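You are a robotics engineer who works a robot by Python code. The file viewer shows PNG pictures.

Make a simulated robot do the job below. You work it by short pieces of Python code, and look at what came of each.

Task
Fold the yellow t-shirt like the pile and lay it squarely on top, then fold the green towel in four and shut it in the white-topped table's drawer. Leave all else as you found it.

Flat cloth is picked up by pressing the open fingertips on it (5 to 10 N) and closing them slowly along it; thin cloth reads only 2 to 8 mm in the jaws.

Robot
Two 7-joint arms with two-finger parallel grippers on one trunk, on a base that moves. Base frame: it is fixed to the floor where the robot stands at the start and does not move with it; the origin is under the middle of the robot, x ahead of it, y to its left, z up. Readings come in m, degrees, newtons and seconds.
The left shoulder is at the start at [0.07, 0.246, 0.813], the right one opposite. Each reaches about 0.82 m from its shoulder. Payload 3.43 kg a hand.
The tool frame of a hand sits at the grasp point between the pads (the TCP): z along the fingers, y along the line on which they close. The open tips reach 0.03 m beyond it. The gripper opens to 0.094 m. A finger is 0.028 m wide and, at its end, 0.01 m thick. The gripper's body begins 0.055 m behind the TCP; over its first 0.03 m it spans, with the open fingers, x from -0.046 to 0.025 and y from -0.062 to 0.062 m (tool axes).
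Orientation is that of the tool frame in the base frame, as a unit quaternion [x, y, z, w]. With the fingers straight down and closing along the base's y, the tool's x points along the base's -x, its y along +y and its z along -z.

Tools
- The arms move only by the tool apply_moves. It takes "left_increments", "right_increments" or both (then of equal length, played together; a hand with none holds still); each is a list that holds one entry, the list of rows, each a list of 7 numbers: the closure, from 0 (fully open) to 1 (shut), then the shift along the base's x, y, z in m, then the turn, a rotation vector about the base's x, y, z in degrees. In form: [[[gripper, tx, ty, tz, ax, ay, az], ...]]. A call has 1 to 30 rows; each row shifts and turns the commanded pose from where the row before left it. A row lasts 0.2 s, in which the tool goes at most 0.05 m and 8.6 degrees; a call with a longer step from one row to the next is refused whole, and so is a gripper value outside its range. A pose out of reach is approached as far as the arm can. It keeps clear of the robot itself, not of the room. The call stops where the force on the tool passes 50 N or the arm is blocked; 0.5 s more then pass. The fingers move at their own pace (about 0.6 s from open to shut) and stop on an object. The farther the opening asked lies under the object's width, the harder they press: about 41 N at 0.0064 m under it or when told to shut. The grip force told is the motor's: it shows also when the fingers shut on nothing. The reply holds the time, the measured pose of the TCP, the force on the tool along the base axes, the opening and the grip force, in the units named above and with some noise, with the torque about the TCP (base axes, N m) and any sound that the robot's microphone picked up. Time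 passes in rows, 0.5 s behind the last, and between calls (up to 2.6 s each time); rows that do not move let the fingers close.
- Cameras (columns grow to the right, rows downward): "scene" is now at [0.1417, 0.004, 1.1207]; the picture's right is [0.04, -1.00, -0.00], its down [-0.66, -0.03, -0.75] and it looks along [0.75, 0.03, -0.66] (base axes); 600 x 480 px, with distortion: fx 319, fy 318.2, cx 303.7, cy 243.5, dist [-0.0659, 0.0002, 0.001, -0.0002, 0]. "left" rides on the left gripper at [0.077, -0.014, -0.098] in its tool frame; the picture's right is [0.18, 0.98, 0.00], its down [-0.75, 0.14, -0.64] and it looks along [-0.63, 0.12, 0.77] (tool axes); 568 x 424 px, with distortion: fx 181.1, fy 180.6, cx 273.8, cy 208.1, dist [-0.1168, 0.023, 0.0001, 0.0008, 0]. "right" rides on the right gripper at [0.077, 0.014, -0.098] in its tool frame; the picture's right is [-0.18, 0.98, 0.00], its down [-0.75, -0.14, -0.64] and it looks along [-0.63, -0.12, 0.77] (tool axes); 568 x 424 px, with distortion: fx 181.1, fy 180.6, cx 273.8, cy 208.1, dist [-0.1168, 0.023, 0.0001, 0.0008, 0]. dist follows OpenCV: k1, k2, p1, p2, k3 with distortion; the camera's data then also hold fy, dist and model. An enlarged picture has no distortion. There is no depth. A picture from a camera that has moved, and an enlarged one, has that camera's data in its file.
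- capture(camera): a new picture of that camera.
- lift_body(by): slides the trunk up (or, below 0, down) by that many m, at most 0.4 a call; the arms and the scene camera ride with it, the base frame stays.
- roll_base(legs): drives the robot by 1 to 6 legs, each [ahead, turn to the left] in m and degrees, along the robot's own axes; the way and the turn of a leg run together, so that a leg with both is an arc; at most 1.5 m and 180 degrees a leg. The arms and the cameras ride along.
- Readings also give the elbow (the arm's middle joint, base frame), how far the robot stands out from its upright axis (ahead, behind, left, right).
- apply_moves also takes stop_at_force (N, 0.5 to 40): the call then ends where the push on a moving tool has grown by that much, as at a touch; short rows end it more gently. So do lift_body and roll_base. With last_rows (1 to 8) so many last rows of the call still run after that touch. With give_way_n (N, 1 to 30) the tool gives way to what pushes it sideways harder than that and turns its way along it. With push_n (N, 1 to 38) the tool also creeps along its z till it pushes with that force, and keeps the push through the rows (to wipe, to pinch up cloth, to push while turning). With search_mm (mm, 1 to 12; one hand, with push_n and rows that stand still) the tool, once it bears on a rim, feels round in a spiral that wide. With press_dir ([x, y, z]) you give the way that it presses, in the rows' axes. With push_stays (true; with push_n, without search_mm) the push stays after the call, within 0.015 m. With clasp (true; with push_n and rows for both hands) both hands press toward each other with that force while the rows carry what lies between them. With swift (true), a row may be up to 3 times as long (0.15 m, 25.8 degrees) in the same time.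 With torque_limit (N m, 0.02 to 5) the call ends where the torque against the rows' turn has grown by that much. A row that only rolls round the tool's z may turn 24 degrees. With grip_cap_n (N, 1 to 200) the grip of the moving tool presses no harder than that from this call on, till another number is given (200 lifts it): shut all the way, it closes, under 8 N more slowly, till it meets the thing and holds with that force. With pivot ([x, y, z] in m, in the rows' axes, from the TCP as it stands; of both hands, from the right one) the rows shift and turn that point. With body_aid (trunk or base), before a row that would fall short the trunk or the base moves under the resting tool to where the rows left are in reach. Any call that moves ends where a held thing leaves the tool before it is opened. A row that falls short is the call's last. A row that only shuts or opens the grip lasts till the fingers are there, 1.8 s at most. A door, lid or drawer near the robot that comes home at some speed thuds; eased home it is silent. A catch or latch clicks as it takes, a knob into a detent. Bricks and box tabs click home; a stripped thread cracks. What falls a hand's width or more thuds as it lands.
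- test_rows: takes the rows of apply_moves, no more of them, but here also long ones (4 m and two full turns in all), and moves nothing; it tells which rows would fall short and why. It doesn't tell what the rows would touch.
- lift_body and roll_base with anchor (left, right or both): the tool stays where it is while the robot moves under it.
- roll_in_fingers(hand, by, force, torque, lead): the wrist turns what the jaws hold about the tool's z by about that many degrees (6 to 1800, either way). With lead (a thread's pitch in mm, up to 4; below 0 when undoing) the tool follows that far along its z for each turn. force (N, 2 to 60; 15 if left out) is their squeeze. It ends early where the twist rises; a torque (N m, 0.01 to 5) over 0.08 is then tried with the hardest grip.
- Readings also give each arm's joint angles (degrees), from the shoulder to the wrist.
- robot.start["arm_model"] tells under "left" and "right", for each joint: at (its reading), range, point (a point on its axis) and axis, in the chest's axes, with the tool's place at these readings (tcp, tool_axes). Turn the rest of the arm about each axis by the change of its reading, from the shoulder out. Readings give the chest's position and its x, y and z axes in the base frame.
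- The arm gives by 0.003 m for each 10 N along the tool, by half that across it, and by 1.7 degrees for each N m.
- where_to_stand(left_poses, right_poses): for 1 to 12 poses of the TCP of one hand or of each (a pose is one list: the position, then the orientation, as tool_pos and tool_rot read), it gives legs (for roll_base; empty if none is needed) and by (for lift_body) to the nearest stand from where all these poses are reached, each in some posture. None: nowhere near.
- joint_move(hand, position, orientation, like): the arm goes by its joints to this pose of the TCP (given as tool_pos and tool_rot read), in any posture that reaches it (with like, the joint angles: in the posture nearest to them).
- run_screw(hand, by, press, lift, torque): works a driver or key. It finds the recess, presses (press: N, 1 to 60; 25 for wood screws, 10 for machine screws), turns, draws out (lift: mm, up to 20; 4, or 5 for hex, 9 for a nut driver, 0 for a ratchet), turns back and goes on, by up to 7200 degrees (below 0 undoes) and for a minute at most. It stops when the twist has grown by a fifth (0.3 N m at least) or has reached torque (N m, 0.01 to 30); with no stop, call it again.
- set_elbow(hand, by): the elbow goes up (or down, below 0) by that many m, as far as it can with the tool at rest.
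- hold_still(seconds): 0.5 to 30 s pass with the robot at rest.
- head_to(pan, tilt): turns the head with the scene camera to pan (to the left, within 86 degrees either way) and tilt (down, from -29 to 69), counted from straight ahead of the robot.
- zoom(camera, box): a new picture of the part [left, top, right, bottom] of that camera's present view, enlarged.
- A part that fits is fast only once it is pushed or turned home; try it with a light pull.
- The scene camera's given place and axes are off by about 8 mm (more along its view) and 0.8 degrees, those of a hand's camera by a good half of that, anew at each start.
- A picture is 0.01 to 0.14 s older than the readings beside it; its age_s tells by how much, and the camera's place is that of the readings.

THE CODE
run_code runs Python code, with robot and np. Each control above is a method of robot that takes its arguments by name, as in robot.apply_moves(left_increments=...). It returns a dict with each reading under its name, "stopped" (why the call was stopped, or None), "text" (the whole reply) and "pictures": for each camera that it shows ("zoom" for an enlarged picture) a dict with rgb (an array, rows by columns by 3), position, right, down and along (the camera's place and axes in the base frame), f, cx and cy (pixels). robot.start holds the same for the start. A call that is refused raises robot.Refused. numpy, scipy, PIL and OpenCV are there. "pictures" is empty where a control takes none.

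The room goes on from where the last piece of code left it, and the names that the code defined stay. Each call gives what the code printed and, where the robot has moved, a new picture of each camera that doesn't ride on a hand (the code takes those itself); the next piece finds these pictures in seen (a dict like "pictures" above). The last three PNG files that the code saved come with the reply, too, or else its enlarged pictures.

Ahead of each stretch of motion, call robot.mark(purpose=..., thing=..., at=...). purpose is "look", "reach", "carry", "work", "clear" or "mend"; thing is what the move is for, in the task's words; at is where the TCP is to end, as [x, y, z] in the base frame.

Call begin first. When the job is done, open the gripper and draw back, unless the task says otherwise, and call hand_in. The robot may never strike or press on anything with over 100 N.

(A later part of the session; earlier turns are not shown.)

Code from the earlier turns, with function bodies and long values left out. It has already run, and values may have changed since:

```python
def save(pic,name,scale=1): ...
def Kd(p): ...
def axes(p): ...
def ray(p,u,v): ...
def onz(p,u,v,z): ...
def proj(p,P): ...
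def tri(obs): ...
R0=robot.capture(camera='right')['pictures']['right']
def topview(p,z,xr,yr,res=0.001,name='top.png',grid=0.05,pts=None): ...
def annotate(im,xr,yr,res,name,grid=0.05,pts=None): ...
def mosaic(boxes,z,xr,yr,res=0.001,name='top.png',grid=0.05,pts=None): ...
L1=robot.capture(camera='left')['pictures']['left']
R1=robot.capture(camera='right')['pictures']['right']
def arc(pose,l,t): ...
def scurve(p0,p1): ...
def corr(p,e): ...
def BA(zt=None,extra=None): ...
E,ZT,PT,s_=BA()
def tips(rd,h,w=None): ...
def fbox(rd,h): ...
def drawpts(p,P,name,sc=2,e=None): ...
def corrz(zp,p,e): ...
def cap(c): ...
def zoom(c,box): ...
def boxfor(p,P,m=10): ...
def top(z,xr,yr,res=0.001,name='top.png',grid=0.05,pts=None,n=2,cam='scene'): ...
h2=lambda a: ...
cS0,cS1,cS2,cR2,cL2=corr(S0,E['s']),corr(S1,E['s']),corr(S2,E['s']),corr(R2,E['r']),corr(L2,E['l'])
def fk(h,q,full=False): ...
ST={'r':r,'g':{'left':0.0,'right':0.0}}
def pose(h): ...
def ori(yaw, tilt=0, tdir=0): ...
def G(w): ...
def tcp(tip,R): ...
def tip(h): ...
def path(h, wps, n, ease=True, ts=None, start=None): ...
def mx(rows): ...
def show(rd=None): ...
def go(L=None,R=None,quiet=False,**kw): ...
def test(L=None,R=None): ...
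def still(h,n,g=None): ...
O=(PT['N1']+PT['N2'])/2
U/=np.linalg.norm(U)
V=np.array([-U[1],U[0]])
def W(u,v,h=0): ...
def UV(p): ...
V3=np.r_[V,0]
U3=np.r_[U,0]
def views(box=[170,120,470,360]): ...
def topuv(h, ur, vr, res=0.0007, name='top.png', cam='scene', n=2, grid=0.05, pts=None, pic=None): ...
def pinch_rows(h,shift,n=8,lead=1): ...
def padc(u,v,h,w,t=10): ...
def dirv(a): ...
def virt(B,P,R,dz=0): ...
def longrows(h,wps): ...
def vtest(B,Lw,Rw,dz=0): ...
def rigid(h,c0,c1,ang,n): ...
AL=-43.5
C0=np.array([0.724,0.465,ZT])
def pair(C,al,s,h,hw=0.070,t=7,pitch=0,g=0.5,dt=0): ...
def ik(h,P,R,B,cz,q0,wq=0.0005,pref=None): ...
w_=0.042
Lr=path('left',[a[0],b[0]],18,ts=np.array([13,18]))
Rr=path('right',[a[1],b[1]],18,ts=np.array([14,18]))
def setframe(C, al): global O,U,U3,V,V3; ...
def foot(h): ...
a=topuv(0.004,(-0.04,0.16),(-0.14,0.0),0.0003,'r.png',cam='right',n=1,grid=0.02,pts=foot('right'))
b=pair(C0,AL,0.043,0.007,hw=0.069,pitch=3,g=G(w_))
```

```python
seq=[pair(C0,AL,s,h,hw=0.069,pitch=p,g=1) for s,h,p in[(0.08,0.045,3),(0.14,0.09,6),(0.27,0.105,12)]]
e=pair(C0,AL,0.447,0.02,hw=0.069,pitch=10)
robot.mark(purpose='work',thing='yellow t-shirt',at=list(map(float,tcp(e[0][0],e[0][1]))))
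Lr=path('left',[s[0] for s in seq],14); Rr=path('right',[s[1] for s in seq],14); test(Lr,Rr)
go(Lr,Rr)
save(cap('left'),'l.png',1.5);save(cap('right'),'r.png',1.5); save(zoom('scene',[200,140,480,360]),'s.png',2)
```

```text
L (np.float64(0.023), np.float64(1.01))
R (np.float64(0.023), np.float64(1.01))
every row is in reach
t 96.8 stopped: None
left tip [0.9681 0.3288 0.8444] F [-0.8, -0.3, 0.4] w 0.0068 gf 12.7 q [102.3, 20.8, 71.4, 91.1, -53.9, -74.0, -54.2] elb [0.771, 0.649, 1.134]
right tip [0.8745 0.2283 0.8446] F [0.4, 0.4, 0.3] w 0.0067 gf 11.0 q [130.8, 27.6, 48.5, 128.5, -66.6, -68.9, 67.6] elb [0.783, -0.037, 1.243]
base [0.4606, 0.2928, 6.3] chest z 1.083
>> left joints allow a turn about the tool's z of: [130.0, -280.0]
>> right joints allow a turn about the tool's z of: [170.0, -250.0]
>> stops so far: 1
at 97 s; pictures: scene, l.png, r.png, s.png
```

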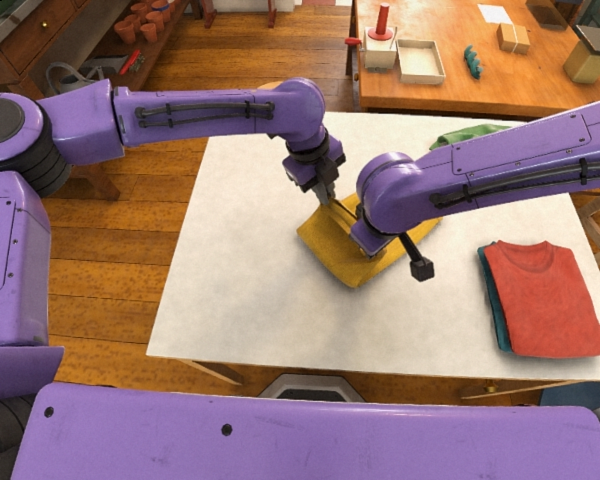

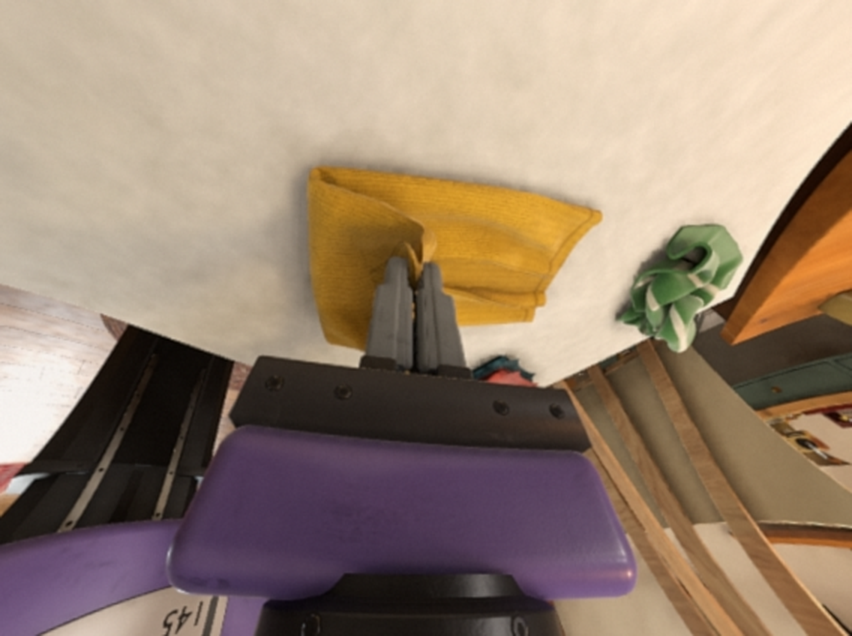

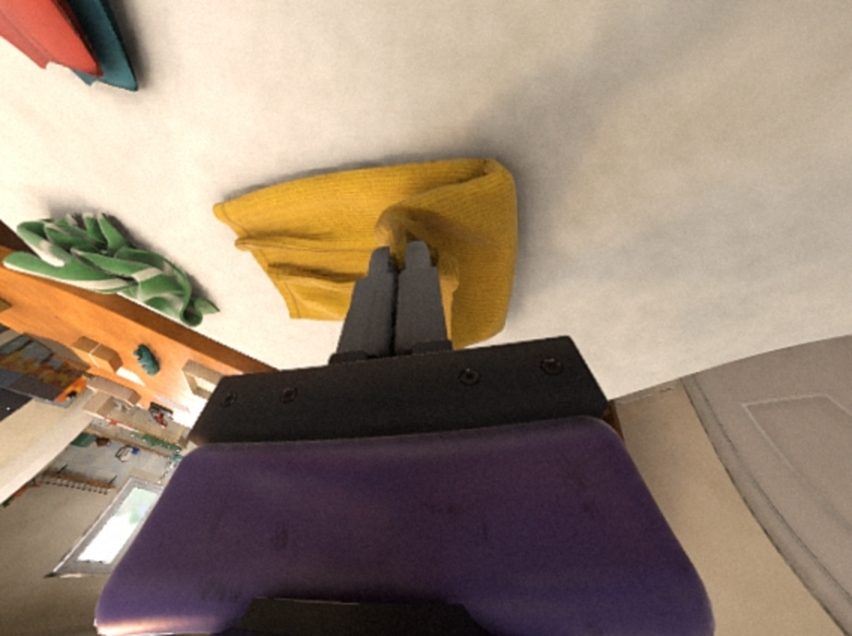

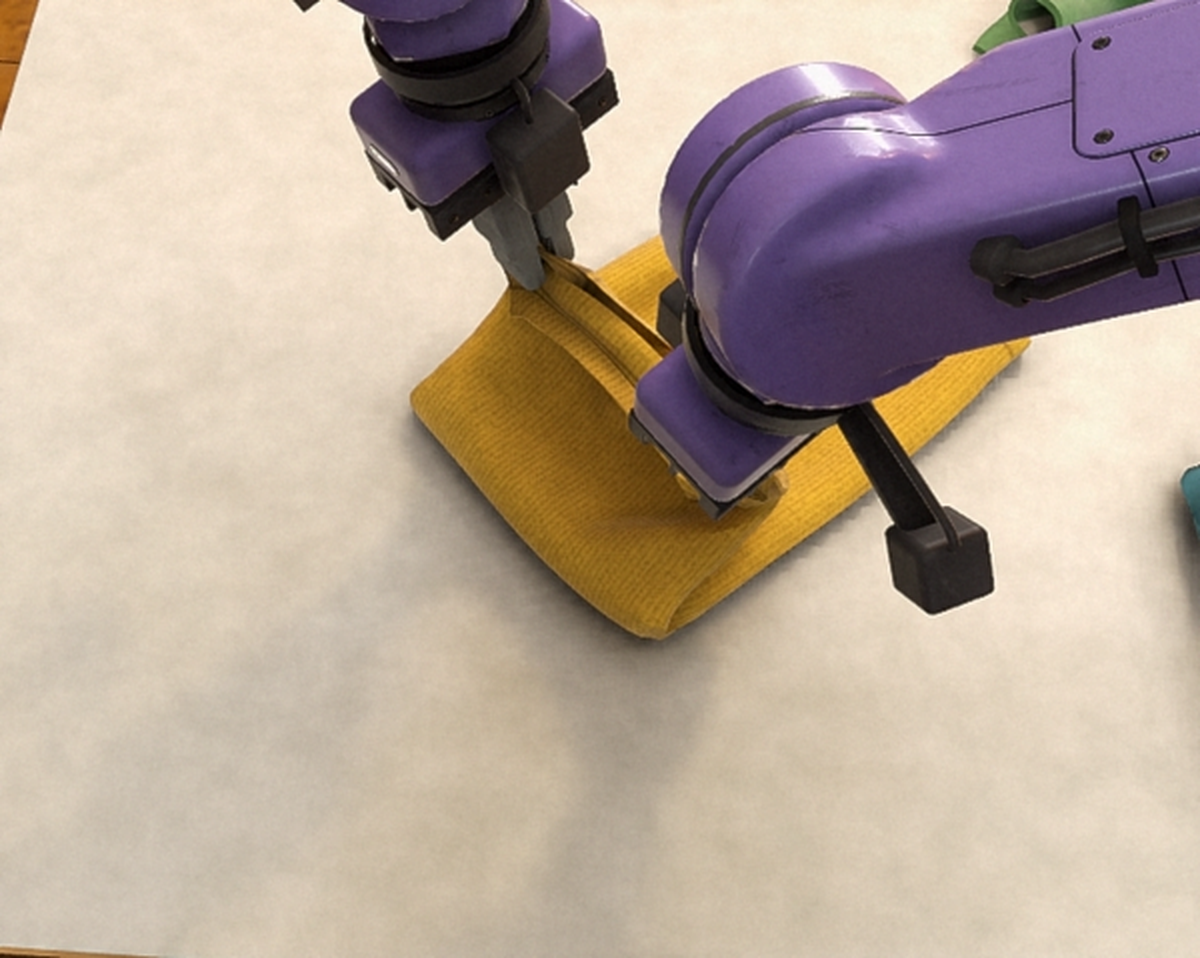

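```python
cR1=corr(R1,E['r']); cR0=corr(R0,E['r']); cL1=corr(L1,E['l'])
LEG_L=tri([(cS2,*h2((485,767))),(cS1,*h2((372,561))),(cL1,*h2((668,230))),(cR1,*h2((814,230)))]); print('leg L',LEG_L)
LEG_R=tri([(cS2,*h2((926,796))),(cS1,*h2((751,545))),(cL1,*h2((394,205))),(cR1,*h2((543,290)))]); print('leg R',LEG_R)
print('blue',tri([(cS1,*h2((786,624))),(cL1,*h2((371,140))),(cR1,*h2((511,236)))]))
print('base vertex',tri([(cS1,*h2((690,752))),(cR1,*h2((580,100))),(cR0,*h2((590,90)))]),tri([(cS1,*h2((567,747))),(cR1,*h2((677,85))),(cR0,*h2((725,68)))]))
print(onz(cR1,*h2((497,25)),0.15),onz(cR1,*h2((728,17)),0.15))
now=[(tip(h),pose(h)[1]) for h in('left','right')]
PC=np.array([0.735,-0.131]); PA=7.0   # middle of the pile's near edge, and its heading
for B in [(0.53,0.285,-18.7),(0.54,0.26,-22),(0.565,0.233,-30)]:
    print(B)
    seq=[now,pair(C0,AL,0.447,0.02),pair(C0,AL,0.47,0.01),pair(PC,PA,0.0,0.25),pair(PC,PA,0.21,0.05)]
    for i,h in enumerate(('left','right')):
        q=np.array(ST['r'][h+'_joint angles'])
        for s in seq:
            q,e,el=ik(h,s[i][0],s[i][1],B,1.084,q,pref=15); print(' ',h,q,e,el)
```

```text
leg L (array([0.6542, 0.5899, 0.0196]), [0.006944516319967824, 0.00622885985025639, 0.008699407536956843, 0.008106193349924249])
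leg R (array([ 0.7306, -0.2787, -0.0036]), [0.003836531937193356, 0.001998773157997887, 0.005868247342836886, 0.006385206770184551])
blue (array([ 0.5573, -0.3542, -0.047 ]), [0.0031135943091991115, 0.0018136369546600448, 0.0016317970607950276])
base vertex (array([ 0.251 , -0.1106,  0.2112]), [0.0020627437818981384, 0.002681742507293203, 0.002259775200881441]) (array([0.253 , 0.0995, 0.1923]), [0.002905276576284472, 0.0029400042197618792, 0.0012965611872912744])
[ 0.0846 -0.255   0.15  ] [0.1526 0.219  0.15  ]
(0.53, 0.285, -18.7)
  left [158.  17.   9. 133. -19. -23. -86.] 0.0 [0.828 0.531 1.324]
  left [111.  13.  37.  77. -27. -61. -63.] 0.0 [0.952 0.455 1.16 ]
  left [103.  14.  47.  69. -33. -68. -59.] 0.0 [0.96  0.454 1.122]
  left [120. -22.  90.  74. -36. -94.  60.] 0.0115 [0.842 0.296 1.207]
  left [ 81. -12.  88.  60. -71. -94.  36.] 0.0 [0.906 0.324 1.033]
  right [ 99.  10.  79. 118. -70. -97.  73.] 0.0 [ 0.782 -0.085  1.12 ]
  right [103.  17.  57.  91. -59. -64.  20.] 0.0 [ 0.764 -0.117  1.128]
  right [103.  15.  54.  87. -56. -62.  14.] 0.0 [ 0.768 -0.111  1.127]
  right [ 115.   93.   88.  120.  -16. -142.  -29.] 0.0001 [ 0.435 -0.25   1.082]
  right [ 128.   18.    5.   85.    2.  -55. -103.] 0.0 [ 0.713 -0.129  1.225]
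(0.54, 0.26, -22)
  left [164.  18.  -1. 140. -13. -20. -98.] 0.0 [0.826 0.507 1.335]
  left [121.  14.  24.  88. -18. -50. -73.] 0.0 [0.958 0.42  1.2  ]
  left [115.  15.  29.  81. -22. -54. -69.] 0.0 [0.968 0.417 1.174]
  left [126. -18.  87.  81. -31. -91.  62.] 0.0 [0.855 0.273 1.232]
  left [ 82.  -1.  87.  75. -71. -94.  44.] 0.0 [0.95  0.325 1.035]
  right [  92.    3.   85.  114.  -70. -106.   76.] 0.0 [ 0.787 -0.091  1.084]
  right [ 82.  17.  83.  89. -73. -87.  31.] 0.0 [ 0.753 -0.152  1.034]
  right [ 84.  16.  78.  84. -71. -82.  25.] 0.0 [ 0.757 -0.148  1.045]
  right [  57.   88.  146.  123.  -17. -140.  -26.] 0.0001 [ 0.437 -0.275  1.085]
  right [  44.   35.  146.   87.  -69. -139.  -36.] 0.0 [ 0.631 -0.206  0.917]
(0.565, 0.233, -30)
  left [ 73. 102. 100. 143. -61. -86. -41.] 0.0343 [0.867 0.677 1.093]
  left [  31.   46.  146.  106.  -73. -126.  -21.] 0.0 [0.96  0.518 0.909]
  left [  33.   41.  146.  100.  -76. -127.  -23.] 0.0 [0.963 0.494 0.899]
  left [119.  -7.  92.  96. -37. -98.  80.] 0.0 [0.93  0.229 1.215]
  left [ 91.  15.  77.  95. -69. -85.  53.] 0.0 [1.02  0.306 1.076]
  right [  87.   -9.   87.  109.  -70. -112.   77.] 0.0 [ 0.783 -0.092  1.061]
  right [ 74.   5.  90.  85. -77. -97.  33.] 0.0 [ 0.746 -0.152  0.997]
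  right [ 73.   5.  90.  80. -78. -95.  28.] 0.0 [ 0.747 -0.149  0.995]
  right [  60.   71.  146.  124.   -7. -157.   -6.] 0.0001 [ 0.461 -0.301  1.045]
  right [  44.   21.  146.   87.  -70. -149.  -30.] 0.0 [ 0.638 -0.198  0.896]
at 97 s; pictures: none, as the robot has not moved
```

```python
rd=robot.roll_base(legs=[[0.0,-32.0],[0.07,0.0]],anchor='both'); ST['r']=rd; show()
print(UV(tip('left')),UV(tip('right')))
save(cap('left'),'l.png',1.5);save(cap('right'),'r.png',1.5)
```

```text
t 103.8 stopped: None
left tip [0.9687 0.3293 0.8448] F [0.1, -0.7, 0.7] w 0.0068 gf 11.7 q [118.9, 88.1, 55.6, 140.0, -69.5, -85.2, -32.1] elb [0.851, 0.699, 1.085]
right tip [0.875  0.2284 0.8443] F [1.0, 0.8, -0.1] w 0.0067 gf 10.0 q [121.2, -7.4, 68.7, 108.8, -61.1, -70.8, 58.0] elb [0.735, -0.039, 1.221]
base [0.5208, 0.2589, -25.3] chest z 1.0831
>> stops so far: 1
[0.2709 0.07  ] [ 0.2723 -0.0677]
at 104 s; pictures: scene, l.png, r.png
```

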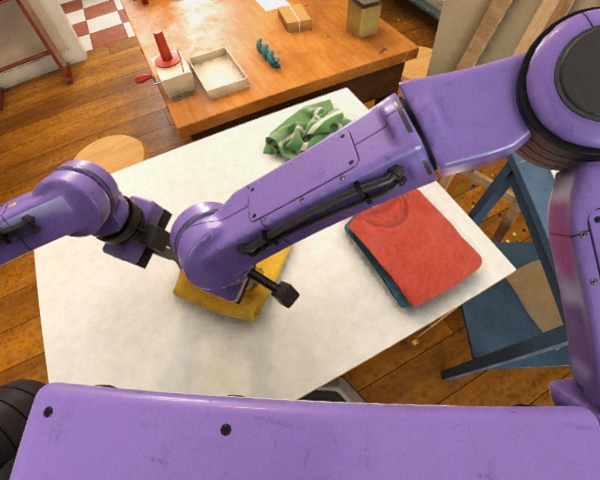

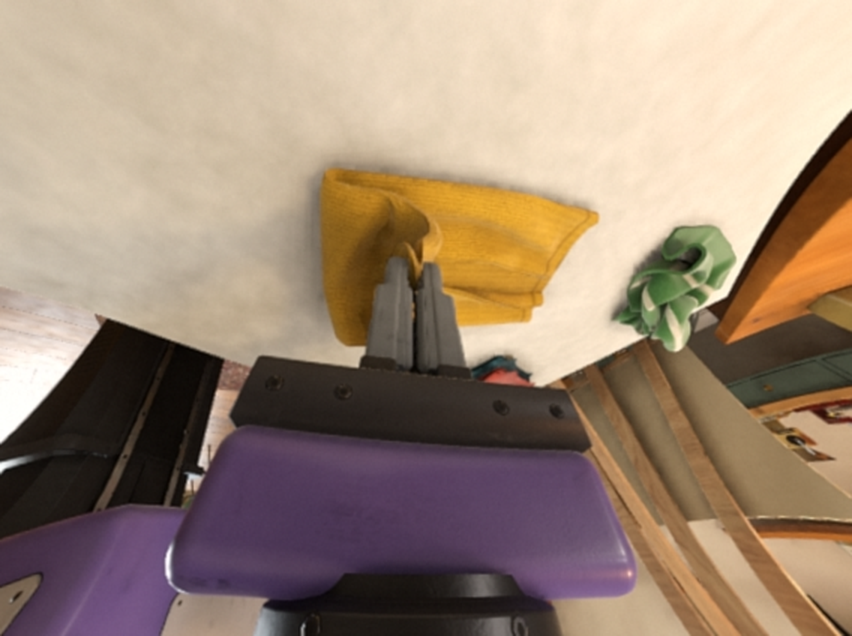

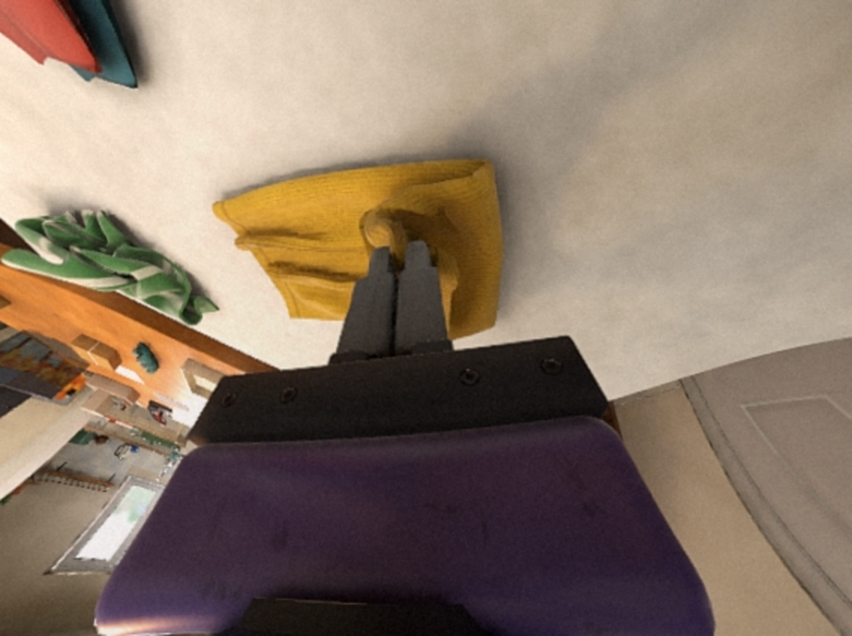

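```python
seq=[pair(C0,AL,s,h,hw=0.069,pitch=p,g=1) for s,h,p in[(0.36,0.085,10),(0.425,0.045,6)]]
Lr=path('left',[s[0] for s in seq],10); Rr=path('right',[s[1] for s in seq],10); test(Lr,Rr)
go(Lr,Rr)
a=topuv(0.004,(0.2,0.56),(-0.02,0.14),0.0004,'l.png',cam='left',n=1,grid=0.02,pts=foot('left'))
a=topuv(0.004,(0.2,0.56),(-0.14,0.02),0.0004,'r.png',cam='right',n=1,grid=0.02,pts=foot('right'))
save(zoom('scene',[160,140,380,340]),'s.png',2)
```

```text
L (np.float64(0.022), np.float64(1.11))
R (np.float64(0.0218), np.float64(1.1))
every row is in reach
t 106.4 stopped: None
left tip [1.0799 0.2218 0.7869] F [-0.9, -0.3, 0.8] w 0.0068 gf 11.7 q [104.8, 49.3, 59.1, 101.5, -60.9, -70.9, -42.0] elb [0.965, 0.55, 1.121]
right tip [0.985  0.1222 0.7869] F [0.9, 1.3, 0.3] w 0.0067 gf 11.0 q [104.2, 4.0, 62.5, 89.3, -62.8, -68.9, 28.6] elb [0.743, -0.1079, 1.141]
base [0.5208, 0.2589, -25.3] chest z 1.0825
>> left joints allow a turn about the tool's z of: [130.0, -300.0]
>> right joints allow a turn about the tool's z of: [170.0, -210.0]
>> stops so far: 1
at 107 s; pictures: scene, l.png, r.png, s.png
```

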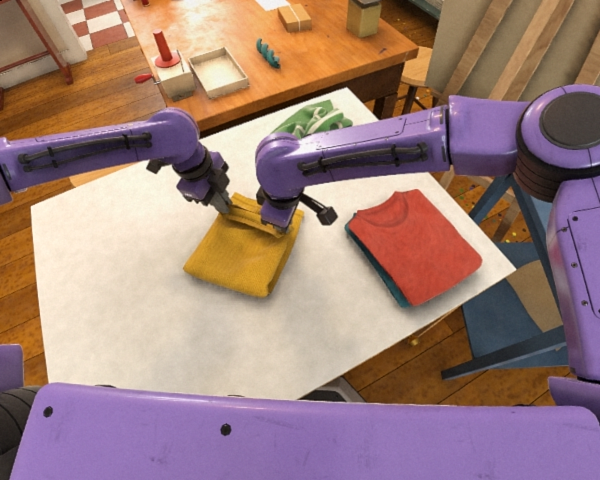

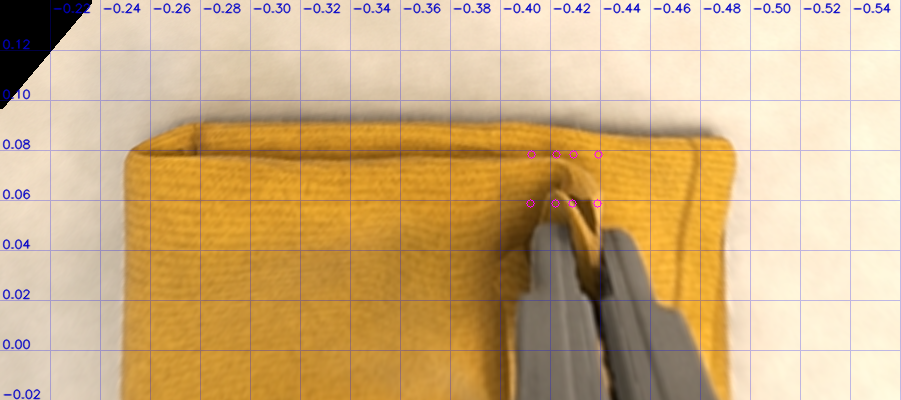

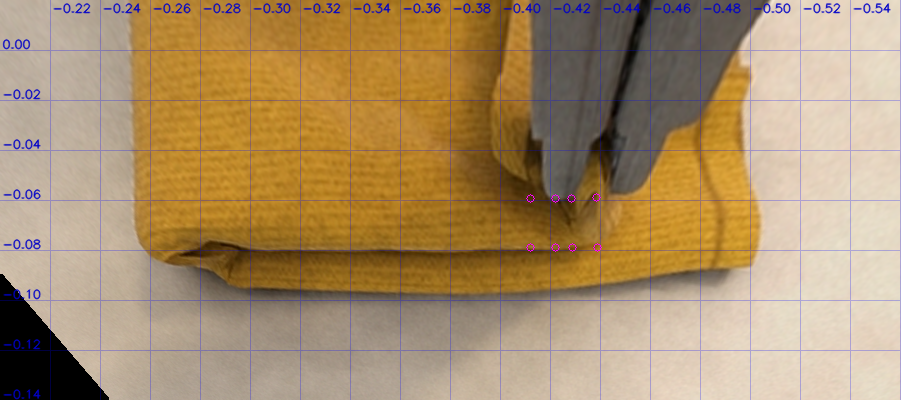

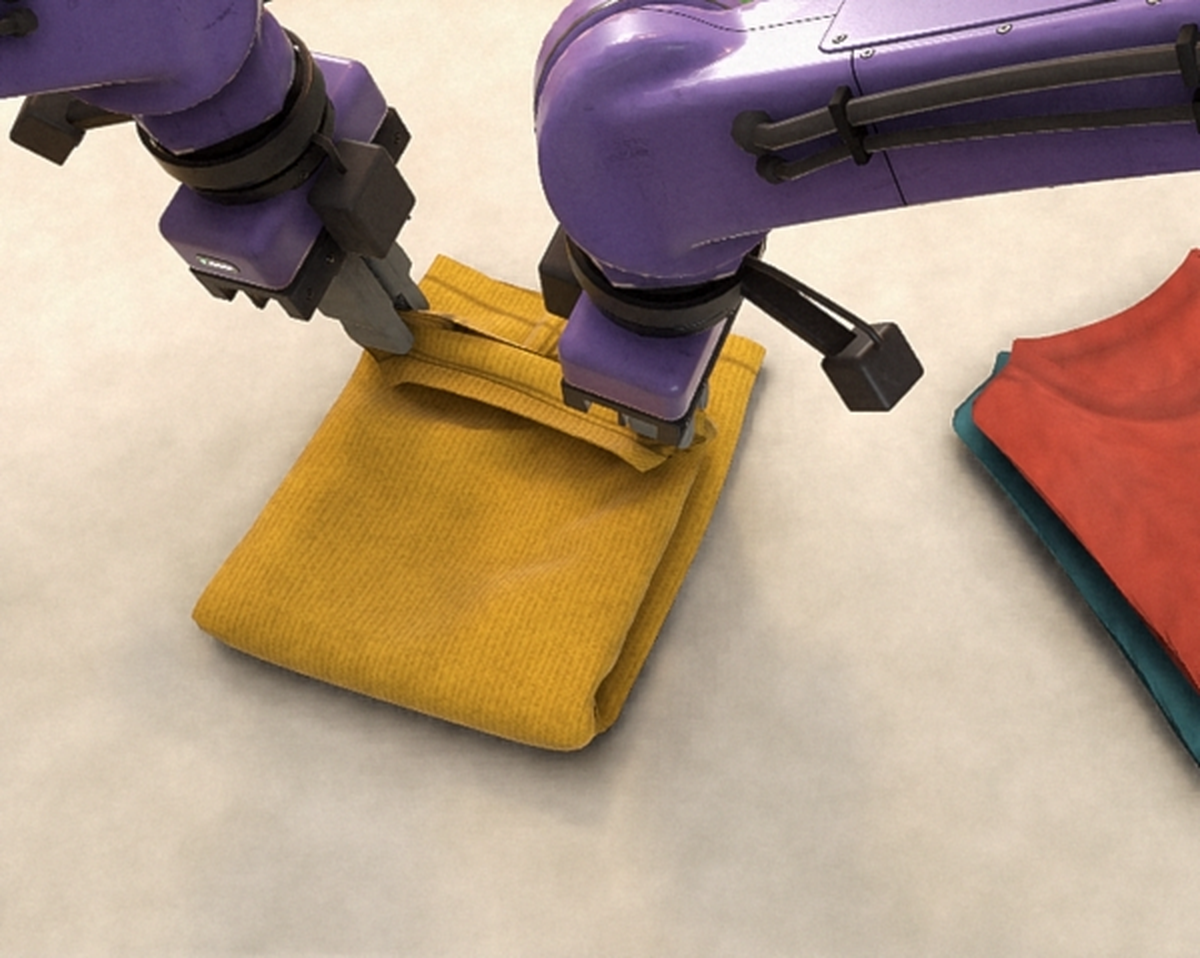

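```python
e=pair(C0,AL,0.441,0.022,hw=0.069,pitch=2,g=1,dt=-0.001)
go(path('left',[e[0]],4),path('right',[e[1]],4),quiet=True)
robot.mark(purpose='clear',thing='yellow t-shirt',at=list(map(float,tcp(*pair(C0,AL,0.43,0.055)[0][:2]))))
seq=[pair(C0,AL,0.446,0.024,hw=0.069,pitch=2,g=G(0.045),dt=-0.001),pair(C0,AL,0.44,0.055,hw=0.069,pitch=2,g=G(0.045),dt=-0.001)]
go(path('left',[s[0] for s in seq],6,ts=np.array([3,6]),ease=False),path('right',[s[1] for s in seq],6,ts=np.array([3,6]),ease=False))
a=topuv(0.012,(0.2,0.56),(-0.02,0.14),0.0004,'l.png',cam='left',n=1,grid=0.02)
a=topuv(0.012,(0.2,0.56),(-0.14,0.02),0.0004,'r.png',cam='right',n=1,grid=0.02)
save(zoom('scene',[170,160,330,310]),'s.png',2)
```

```text
t 113.1 stopped: None
left tip [1.0907 0.2119 0.7959] F [0.0, 0.3, 0.4] w 0.045 gf 0.2 q [105.3, 44.0, 59.0, 94.3, -52.6, -76.0, -43.9] elb [0.972, 0.524, 1.128]
right tip [0.9953 0.1111 0.796 ] F [0.2, 0.7, -0.4] w 0.0448 gf 0.1 q [102.3, 6.0, 64.9, 84.8, -56.6, -71.9, 22.0] elb [0.741, -0.117, 1.132]
base [0.5208, 0.2589, -25.3] chest z 1.0826
>> left joints allow a turn about the tool's z of: [140.0, -290.0]
>> right joints allow a turn about the tool's z of: [180.0, -200.0]
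>> stops so far: 1
at 114 s; pictures: scene, l.png, r.png, s.png
```

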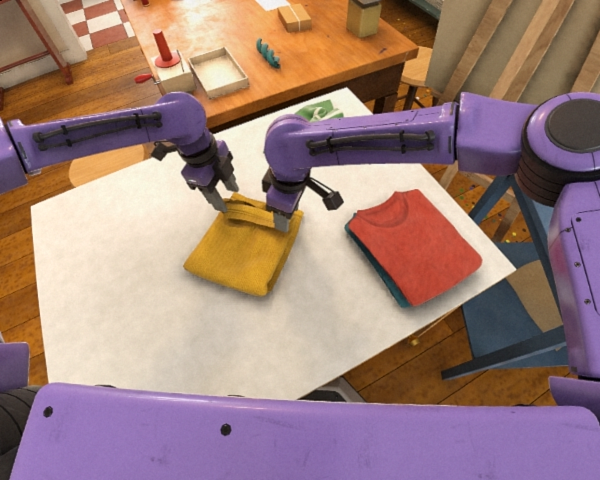

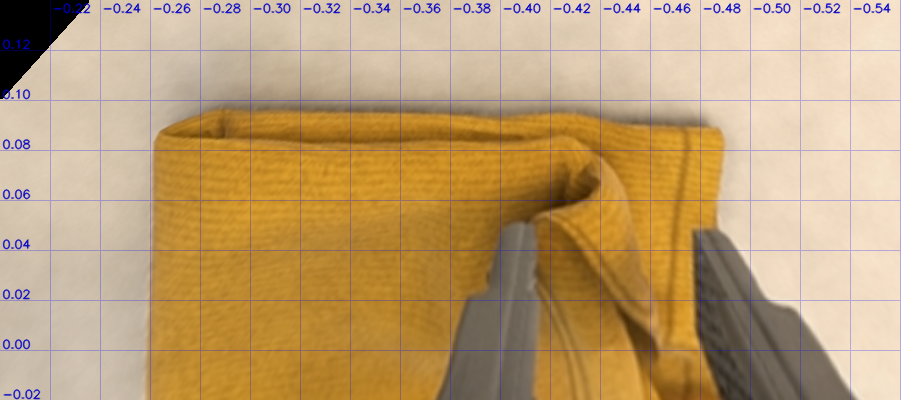

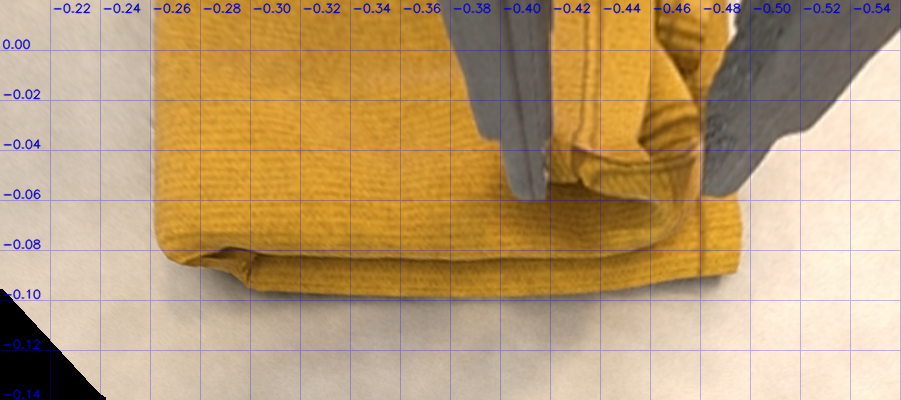

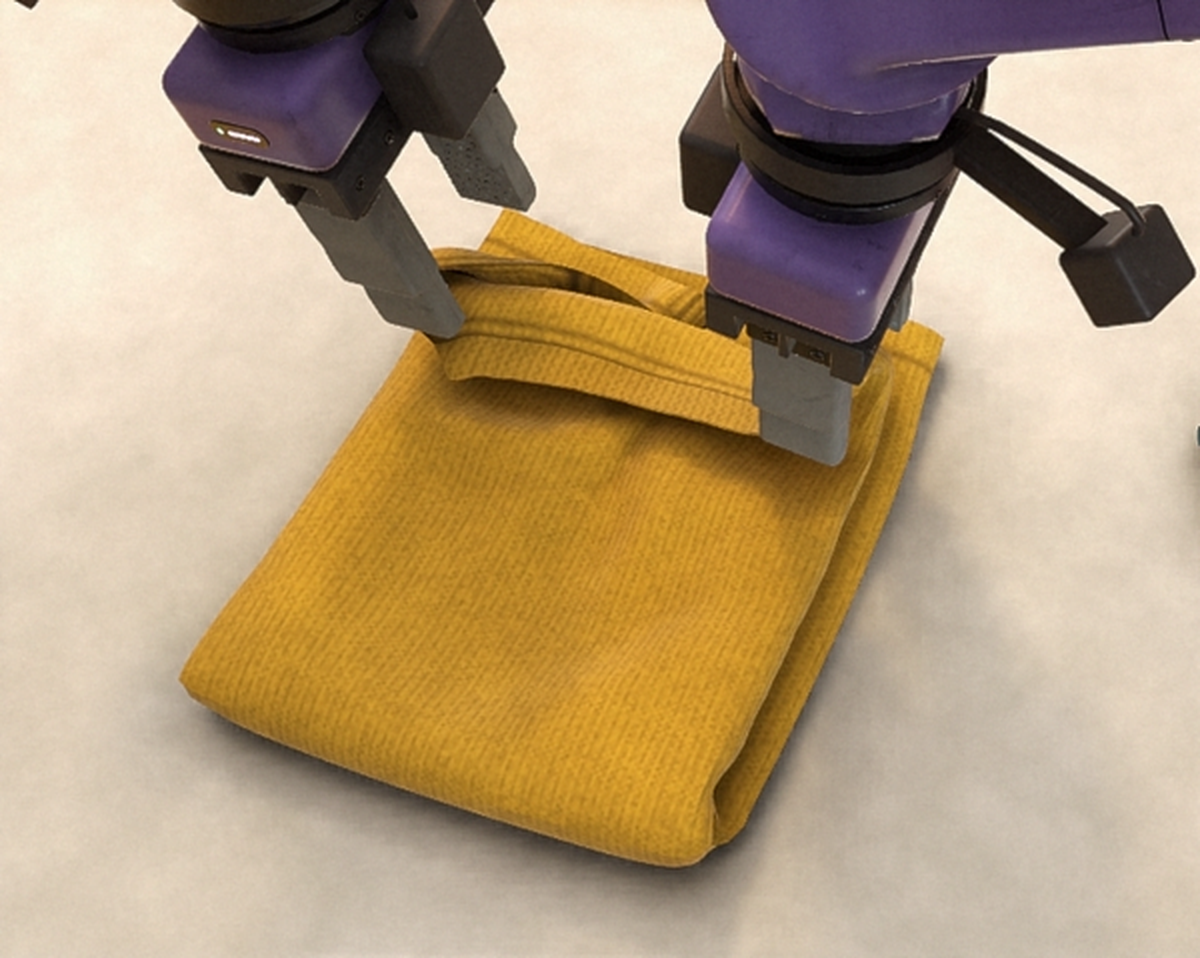

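```python
kw=dict(hw=0.062,t=10,pitch=1,dt=-0.001)
seq=[pair(C0,AL,0.40,0.055,g=G(0.025),**kw),pair(C0,AL,0.387,0.04,g=G(0.013),**kw),pair(C0,AL,0.387,0.018,g=G(0.013),**kw)]
robot.mark(purpose='work',thing='yellow t-shirt',at=list(map(float,tcp(*pair(C0,AL,0.428,0.014,**kw)[0][:2]))))
Lr=path('left',[s[0] for s in seq],8);Rr=path('right',[s[1] for s in seq],8); test(Lr,Rr)
go(Lr,Rr,quiet=True)
go(still('left',5),still('right',5),push_n=4)
def spread_rows(h,w1,shift,n=10,lead=1):
    g0=ST['g'][h]; s=np.array(shift,float)/n
    return [[float(g0+(G(w1)-g0)*np.clip(i+1-lead,0,n)/n),*map(float,s if i<n else s*0),0,0,0] for i in range(n+lead)]
go(spread_rows('left',0.094,U3*0.041),spread_rows('right',0.094,U3*0.041))
a=topuv(0.012,(0.2,0.56),(-0.02,0.14),0.0004,'l.png',cam='left',n=1,grid=0.02)
a=topuv(0.012,(0.2,0.56),(-0.14,0.02),0.0004,'r.png',cam='right',n=1,grid=0.02)
save(zoom('scene',[170,160,330,310]),'s.png',2)
```

```text
L (np.float64(0.0137), np.float64(0.97))
R (np.float64(0.0136), np.float64(0.96))
every row is in reach
t 117.1 stopped: None
left tip [1.0459 0.2422 0.7585] F [-0.1, 0.4, 2.7] w 0.0119 gf 0.0 q [102.8, 51.4, 56.8, 104.3, -59.0, -70.6, -43.3] elb [0.963, 0.56, 1.111]
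right tip [0.9617 0.1533 0.756 ] F [0.3, 0.2, 1.3] w 0.013 gf 0.1 q [100.5, 3.7, 61.6, 91.7, -65.9, -62.0, 29.5] elb [0.747, -0.108, 1.122]
base [0.5208, 0.2589, -25.3] chest z 1.0826
>> left joints allow a turn about the tool's z of: [130.0, -300.0]
>> right joints allow a turn about the tool's z of: [170.0, -210.0]
>> stops so far: 1
t 119.6 stopped: None
left tip [1.0758 0.2145 0.7578] F [-0.4, 0.5, 1.5] w 0.094 gf 0.1 q [100.8, 44.3, 58.4, 94.2, -54.3, -71.1, -46.8] elb [0.974, 0.525, 1.11]
right tip [0.9918 0.1254 0.7559] F [-0.4, 0.6, 0.3] w 0.094 gf 0.0 q [98.8, 4.7, 62.0, 84.9, -62.2, -63.6, 21.3] elb [0.746, -0.113, 1.113]
base [0.5208, 0.2589, -25.3] chest z 1.0826
>> left joints allow a turn about the tool's z of: [130.0, -290.0]
>> right joints allow a turn about the tool's z of: [180.0, -200.0]
>> stops so far: 1
at 120 s; pictures: scene, l.png, r.png, s.png
```

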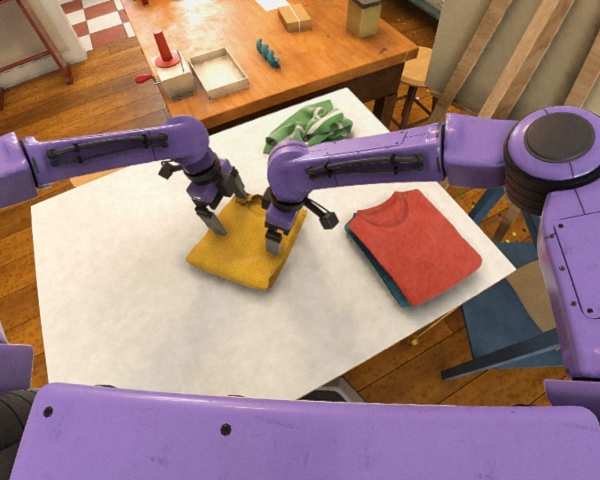

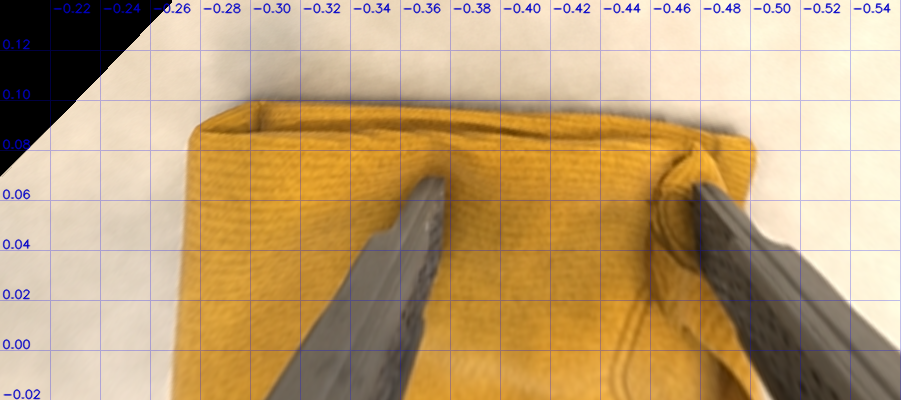

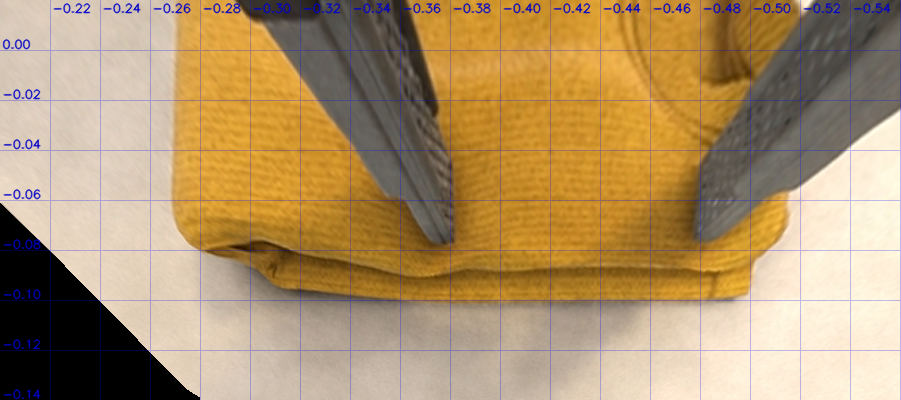

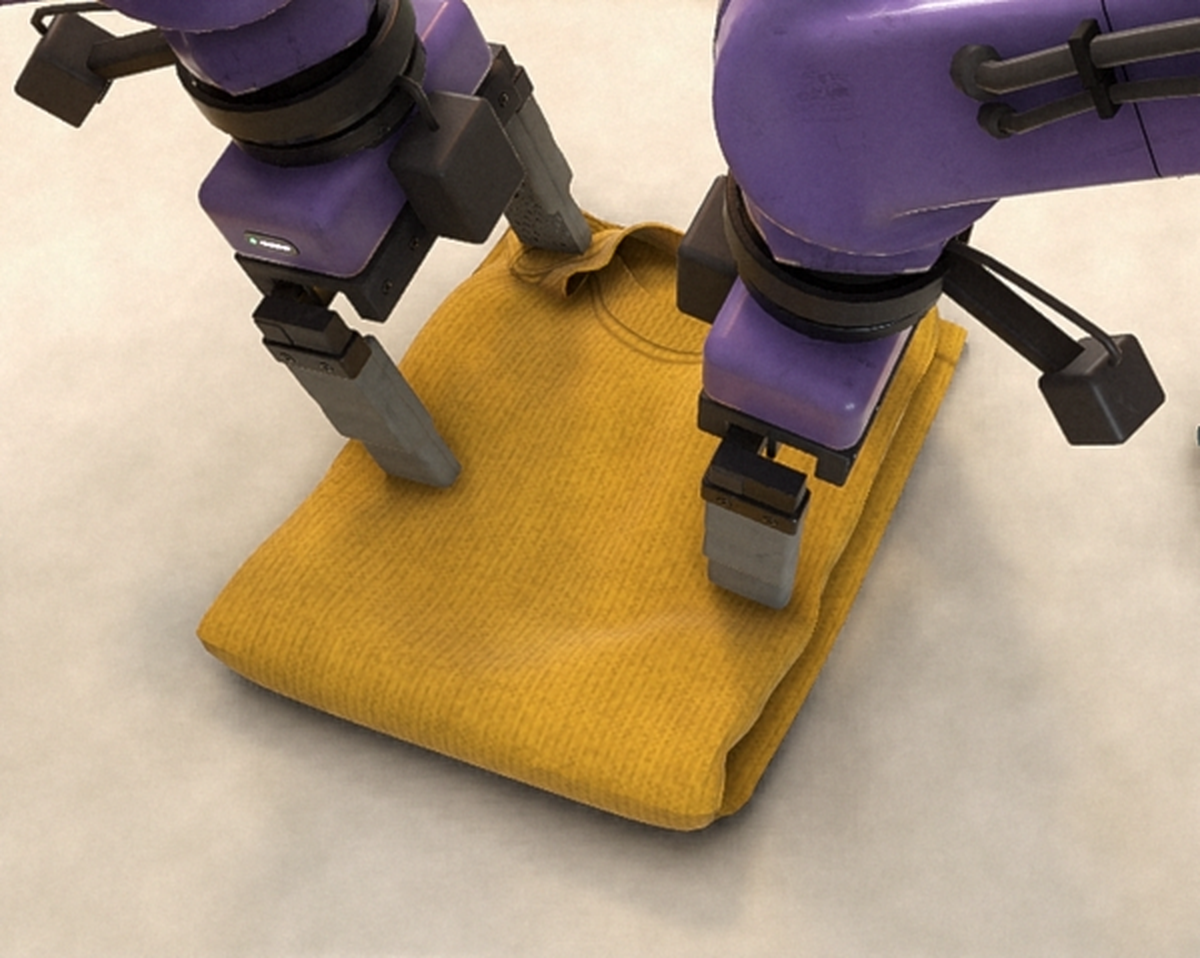

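```python
save(zoom('left',[270,130,400,240]),'l.png',1.7); save(zoom('scene',[220,185,275,225]),'s.png',1.7)
```

```text
at 120 s; pictures: l.png, s.png
```

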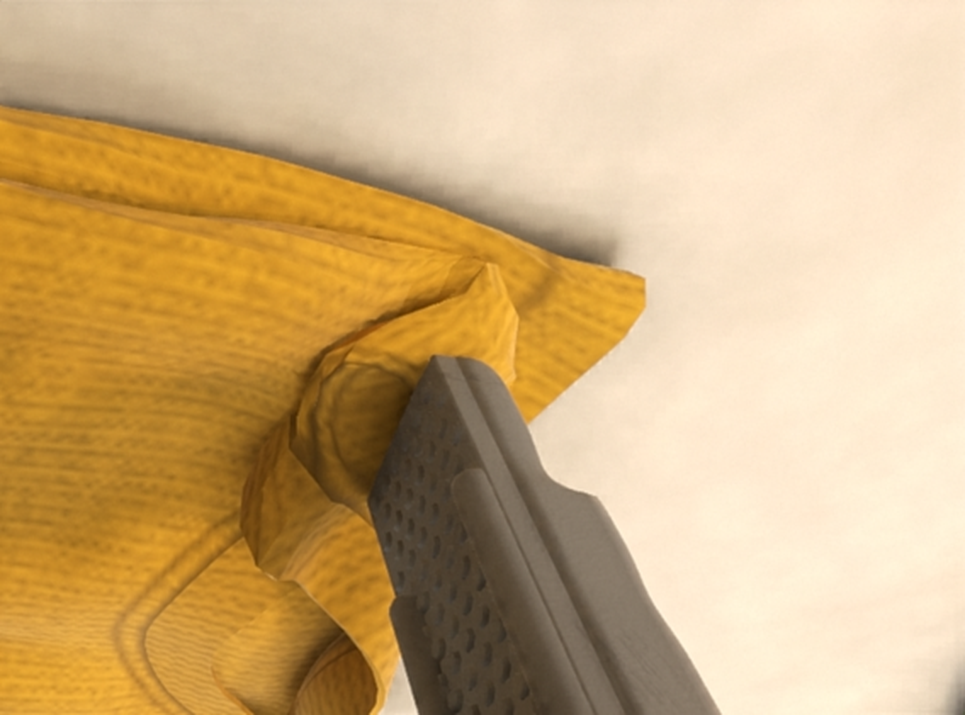

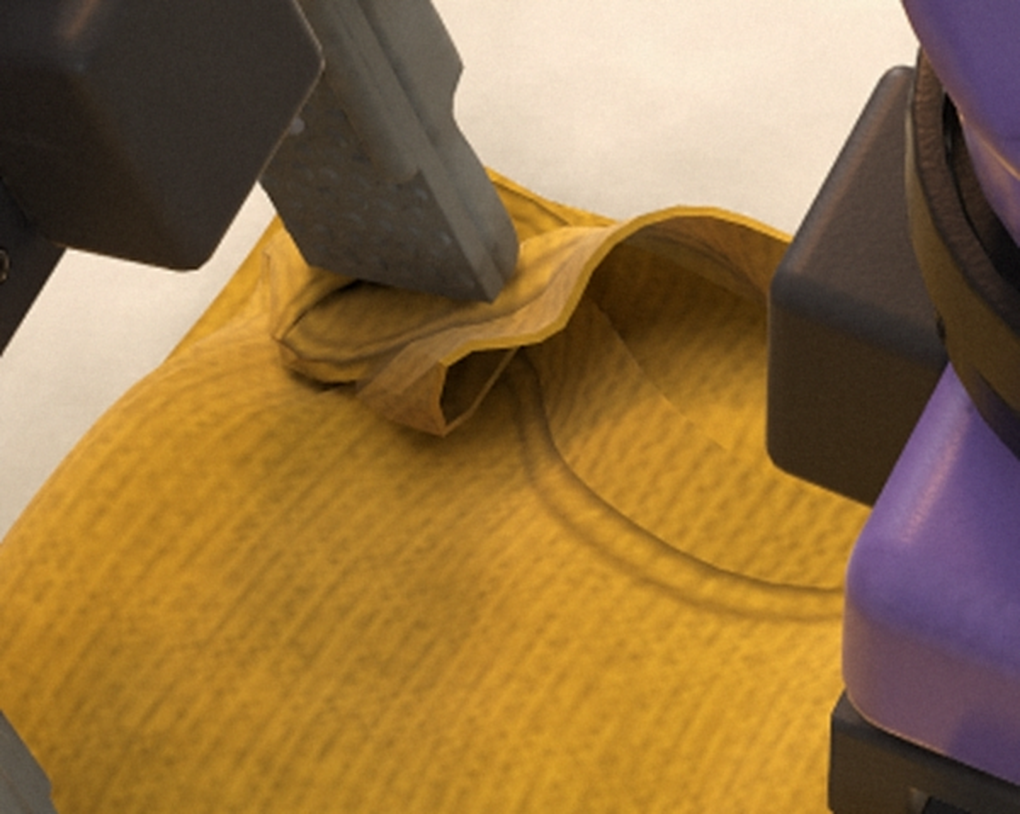

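```python
kw=dict(hw=0.056,t=9,pitch=0)
seq=[pair(C0,AL,0.429,0.04,g=0,hw=0.061,t=10,pitch=1),pair(C0,AL,0.43,0.04,g=G(0.013),**kw),pair(C0,AL,0.43,0.016,g=G(0.013),**kw)]
robot.mark(purpose='mend',thing='yellow t-shirt',at=list(map(float,tcp(*pair(C0,AL,0.47,0.013,**kw)[0][:2]))))
Lr=path('left',[s[0] for s in seq],9,ts=np.array([2.5,6,9]),ease=False); test(Lr,None)
go(Lr,None,quiet=True)
go(still('left',6),still('right',6),push_n=5)
go(spread_rows('left',0.094,U3*0.040),None)
save(zoom('left',[200,110,420,250]),'l.png',1.7); save(zoom('scene',[170,160,330,310]),'s.png',2)
```

```text
L (np.float64(0.0135), np.float64(0.4))
every row is in reach
t 123.6 stopped: None
left tip [1.0739 0.2088 0.7546] F [0.3, 0.1, 2.1] w 0.0131 gf 0.2 q [99.8, 42.6, 58.8, 93.1, -54.6, -71.9, -45.5] elb [0.977, 0.516, 1.108]
right tip [0.9921 0.1259 0.7529] F [-1.5, 0.5, 3.8] w 0.094 gf 0.1 q [98.3, 4.4, 61.7, 84.3, -62.3, -63.3, 20.9] elb [0.747, -0.111, 1.112]
base [0.5208, 0.2589, -25.3] chest z 1.0838
>> left joints allow a turn about the tool's z of: [130.0, -290.0]
>> right joints allow a turn about the tool's z of: [180.0, -200.0]
>> stops so far: 1
t 126.0 stopped: None
left tip [1.1027 0.1808 0.7539] F [0.0, 0.9, 1.7] w 0.0936 gf 0.2 q [97.4, 35.3, 60.4, 81.4, -49.6, -74.0, -49.4] elb [0.983, 0.479, 1.102]
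right tip [0.9921 0.1259 0.7529] F [-1.4, 0.7, 3.9] w 0.094 gf 0.0 q [98.3, 4.4, 61.7, 84.3, -62.3, -63.3, 20.9] elb [0.747, -0.111, 1.112]
base [0.5208, 0.2589, -25.3] chest z 1.0838
>> left joints allow a turn about the tool's z of: [130.0, -280.0]
>> stops so far: 1
at 126 s; pictures: scene, l.png, s.png
```

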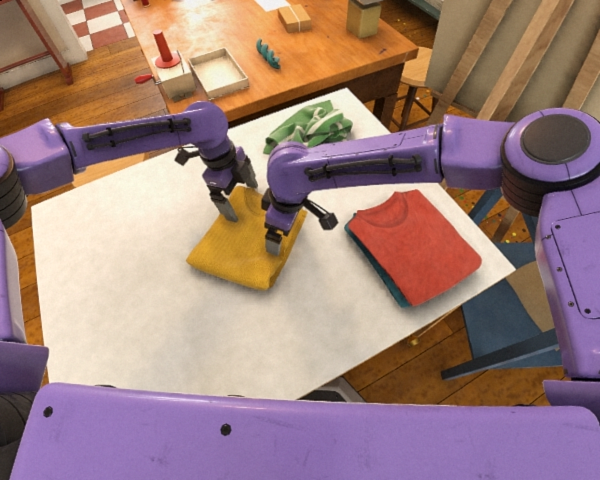

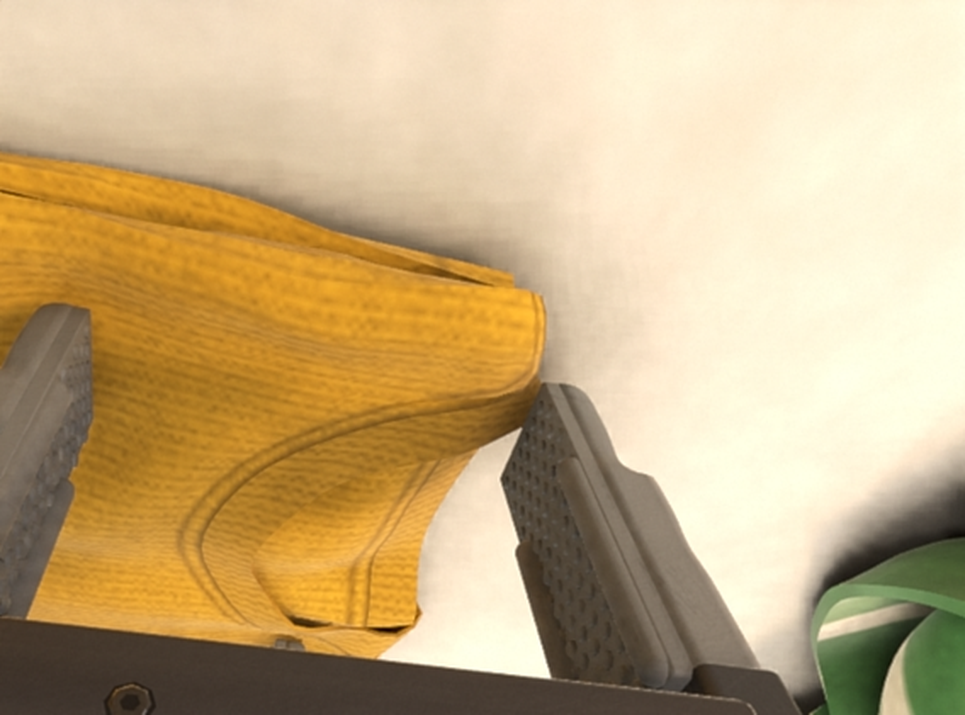

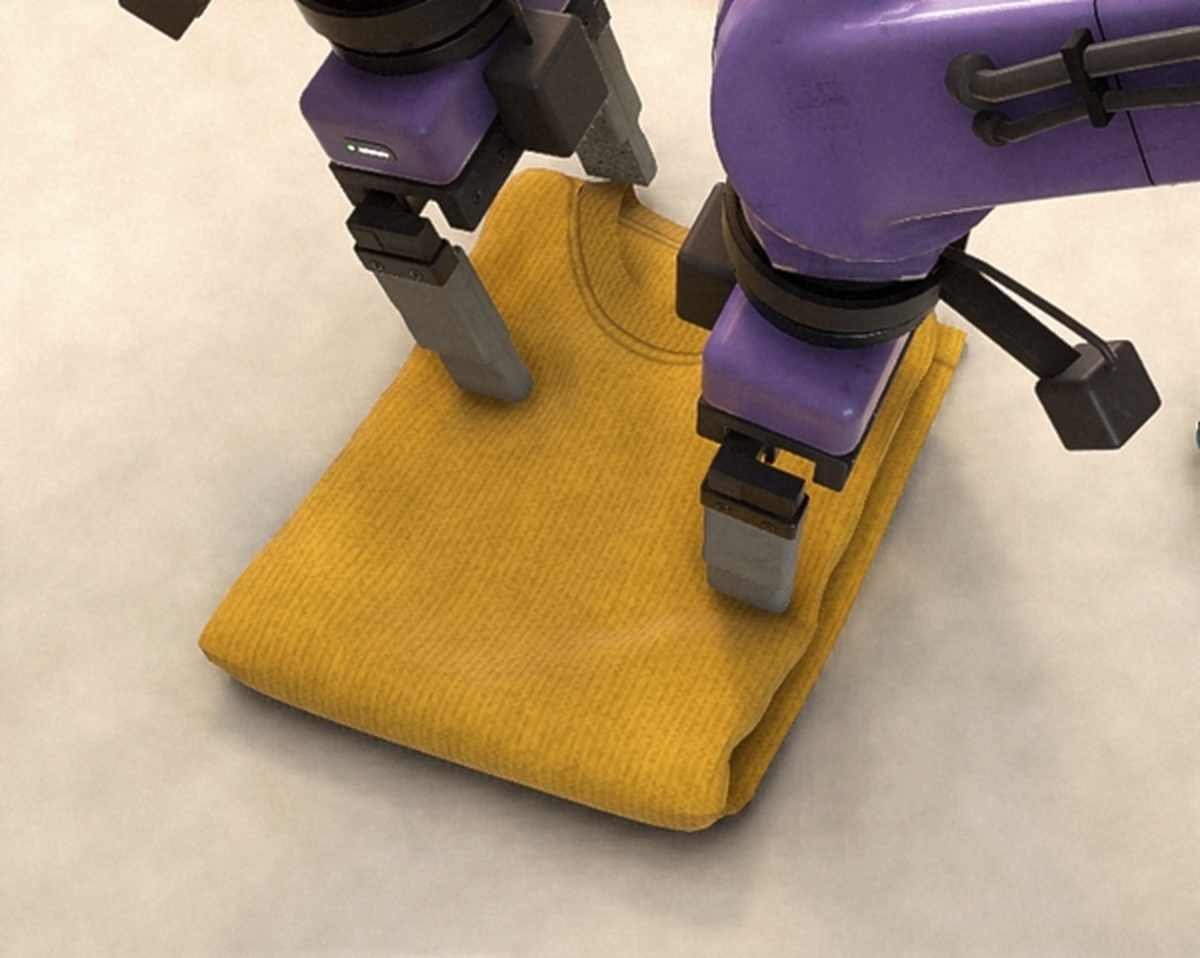

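```python
a=topuv(0.012,(0.22,0.58),(-0.02,0.14),0.0004,'l.png',cam='left',n=1,grid=0.02)
a=topuv(0.012,(0.22,0.58),(-0.14,0.02),0.0004,'r.png',cam='right',n=1,grid=0.02)
_=top(0.775,(0.68,1.05),(-0.3,0.07),0.0004,'z2.png',n=1,grid=0.02)
```

```text
at 126 s; pictures: l.png, r.png, z2.png
```

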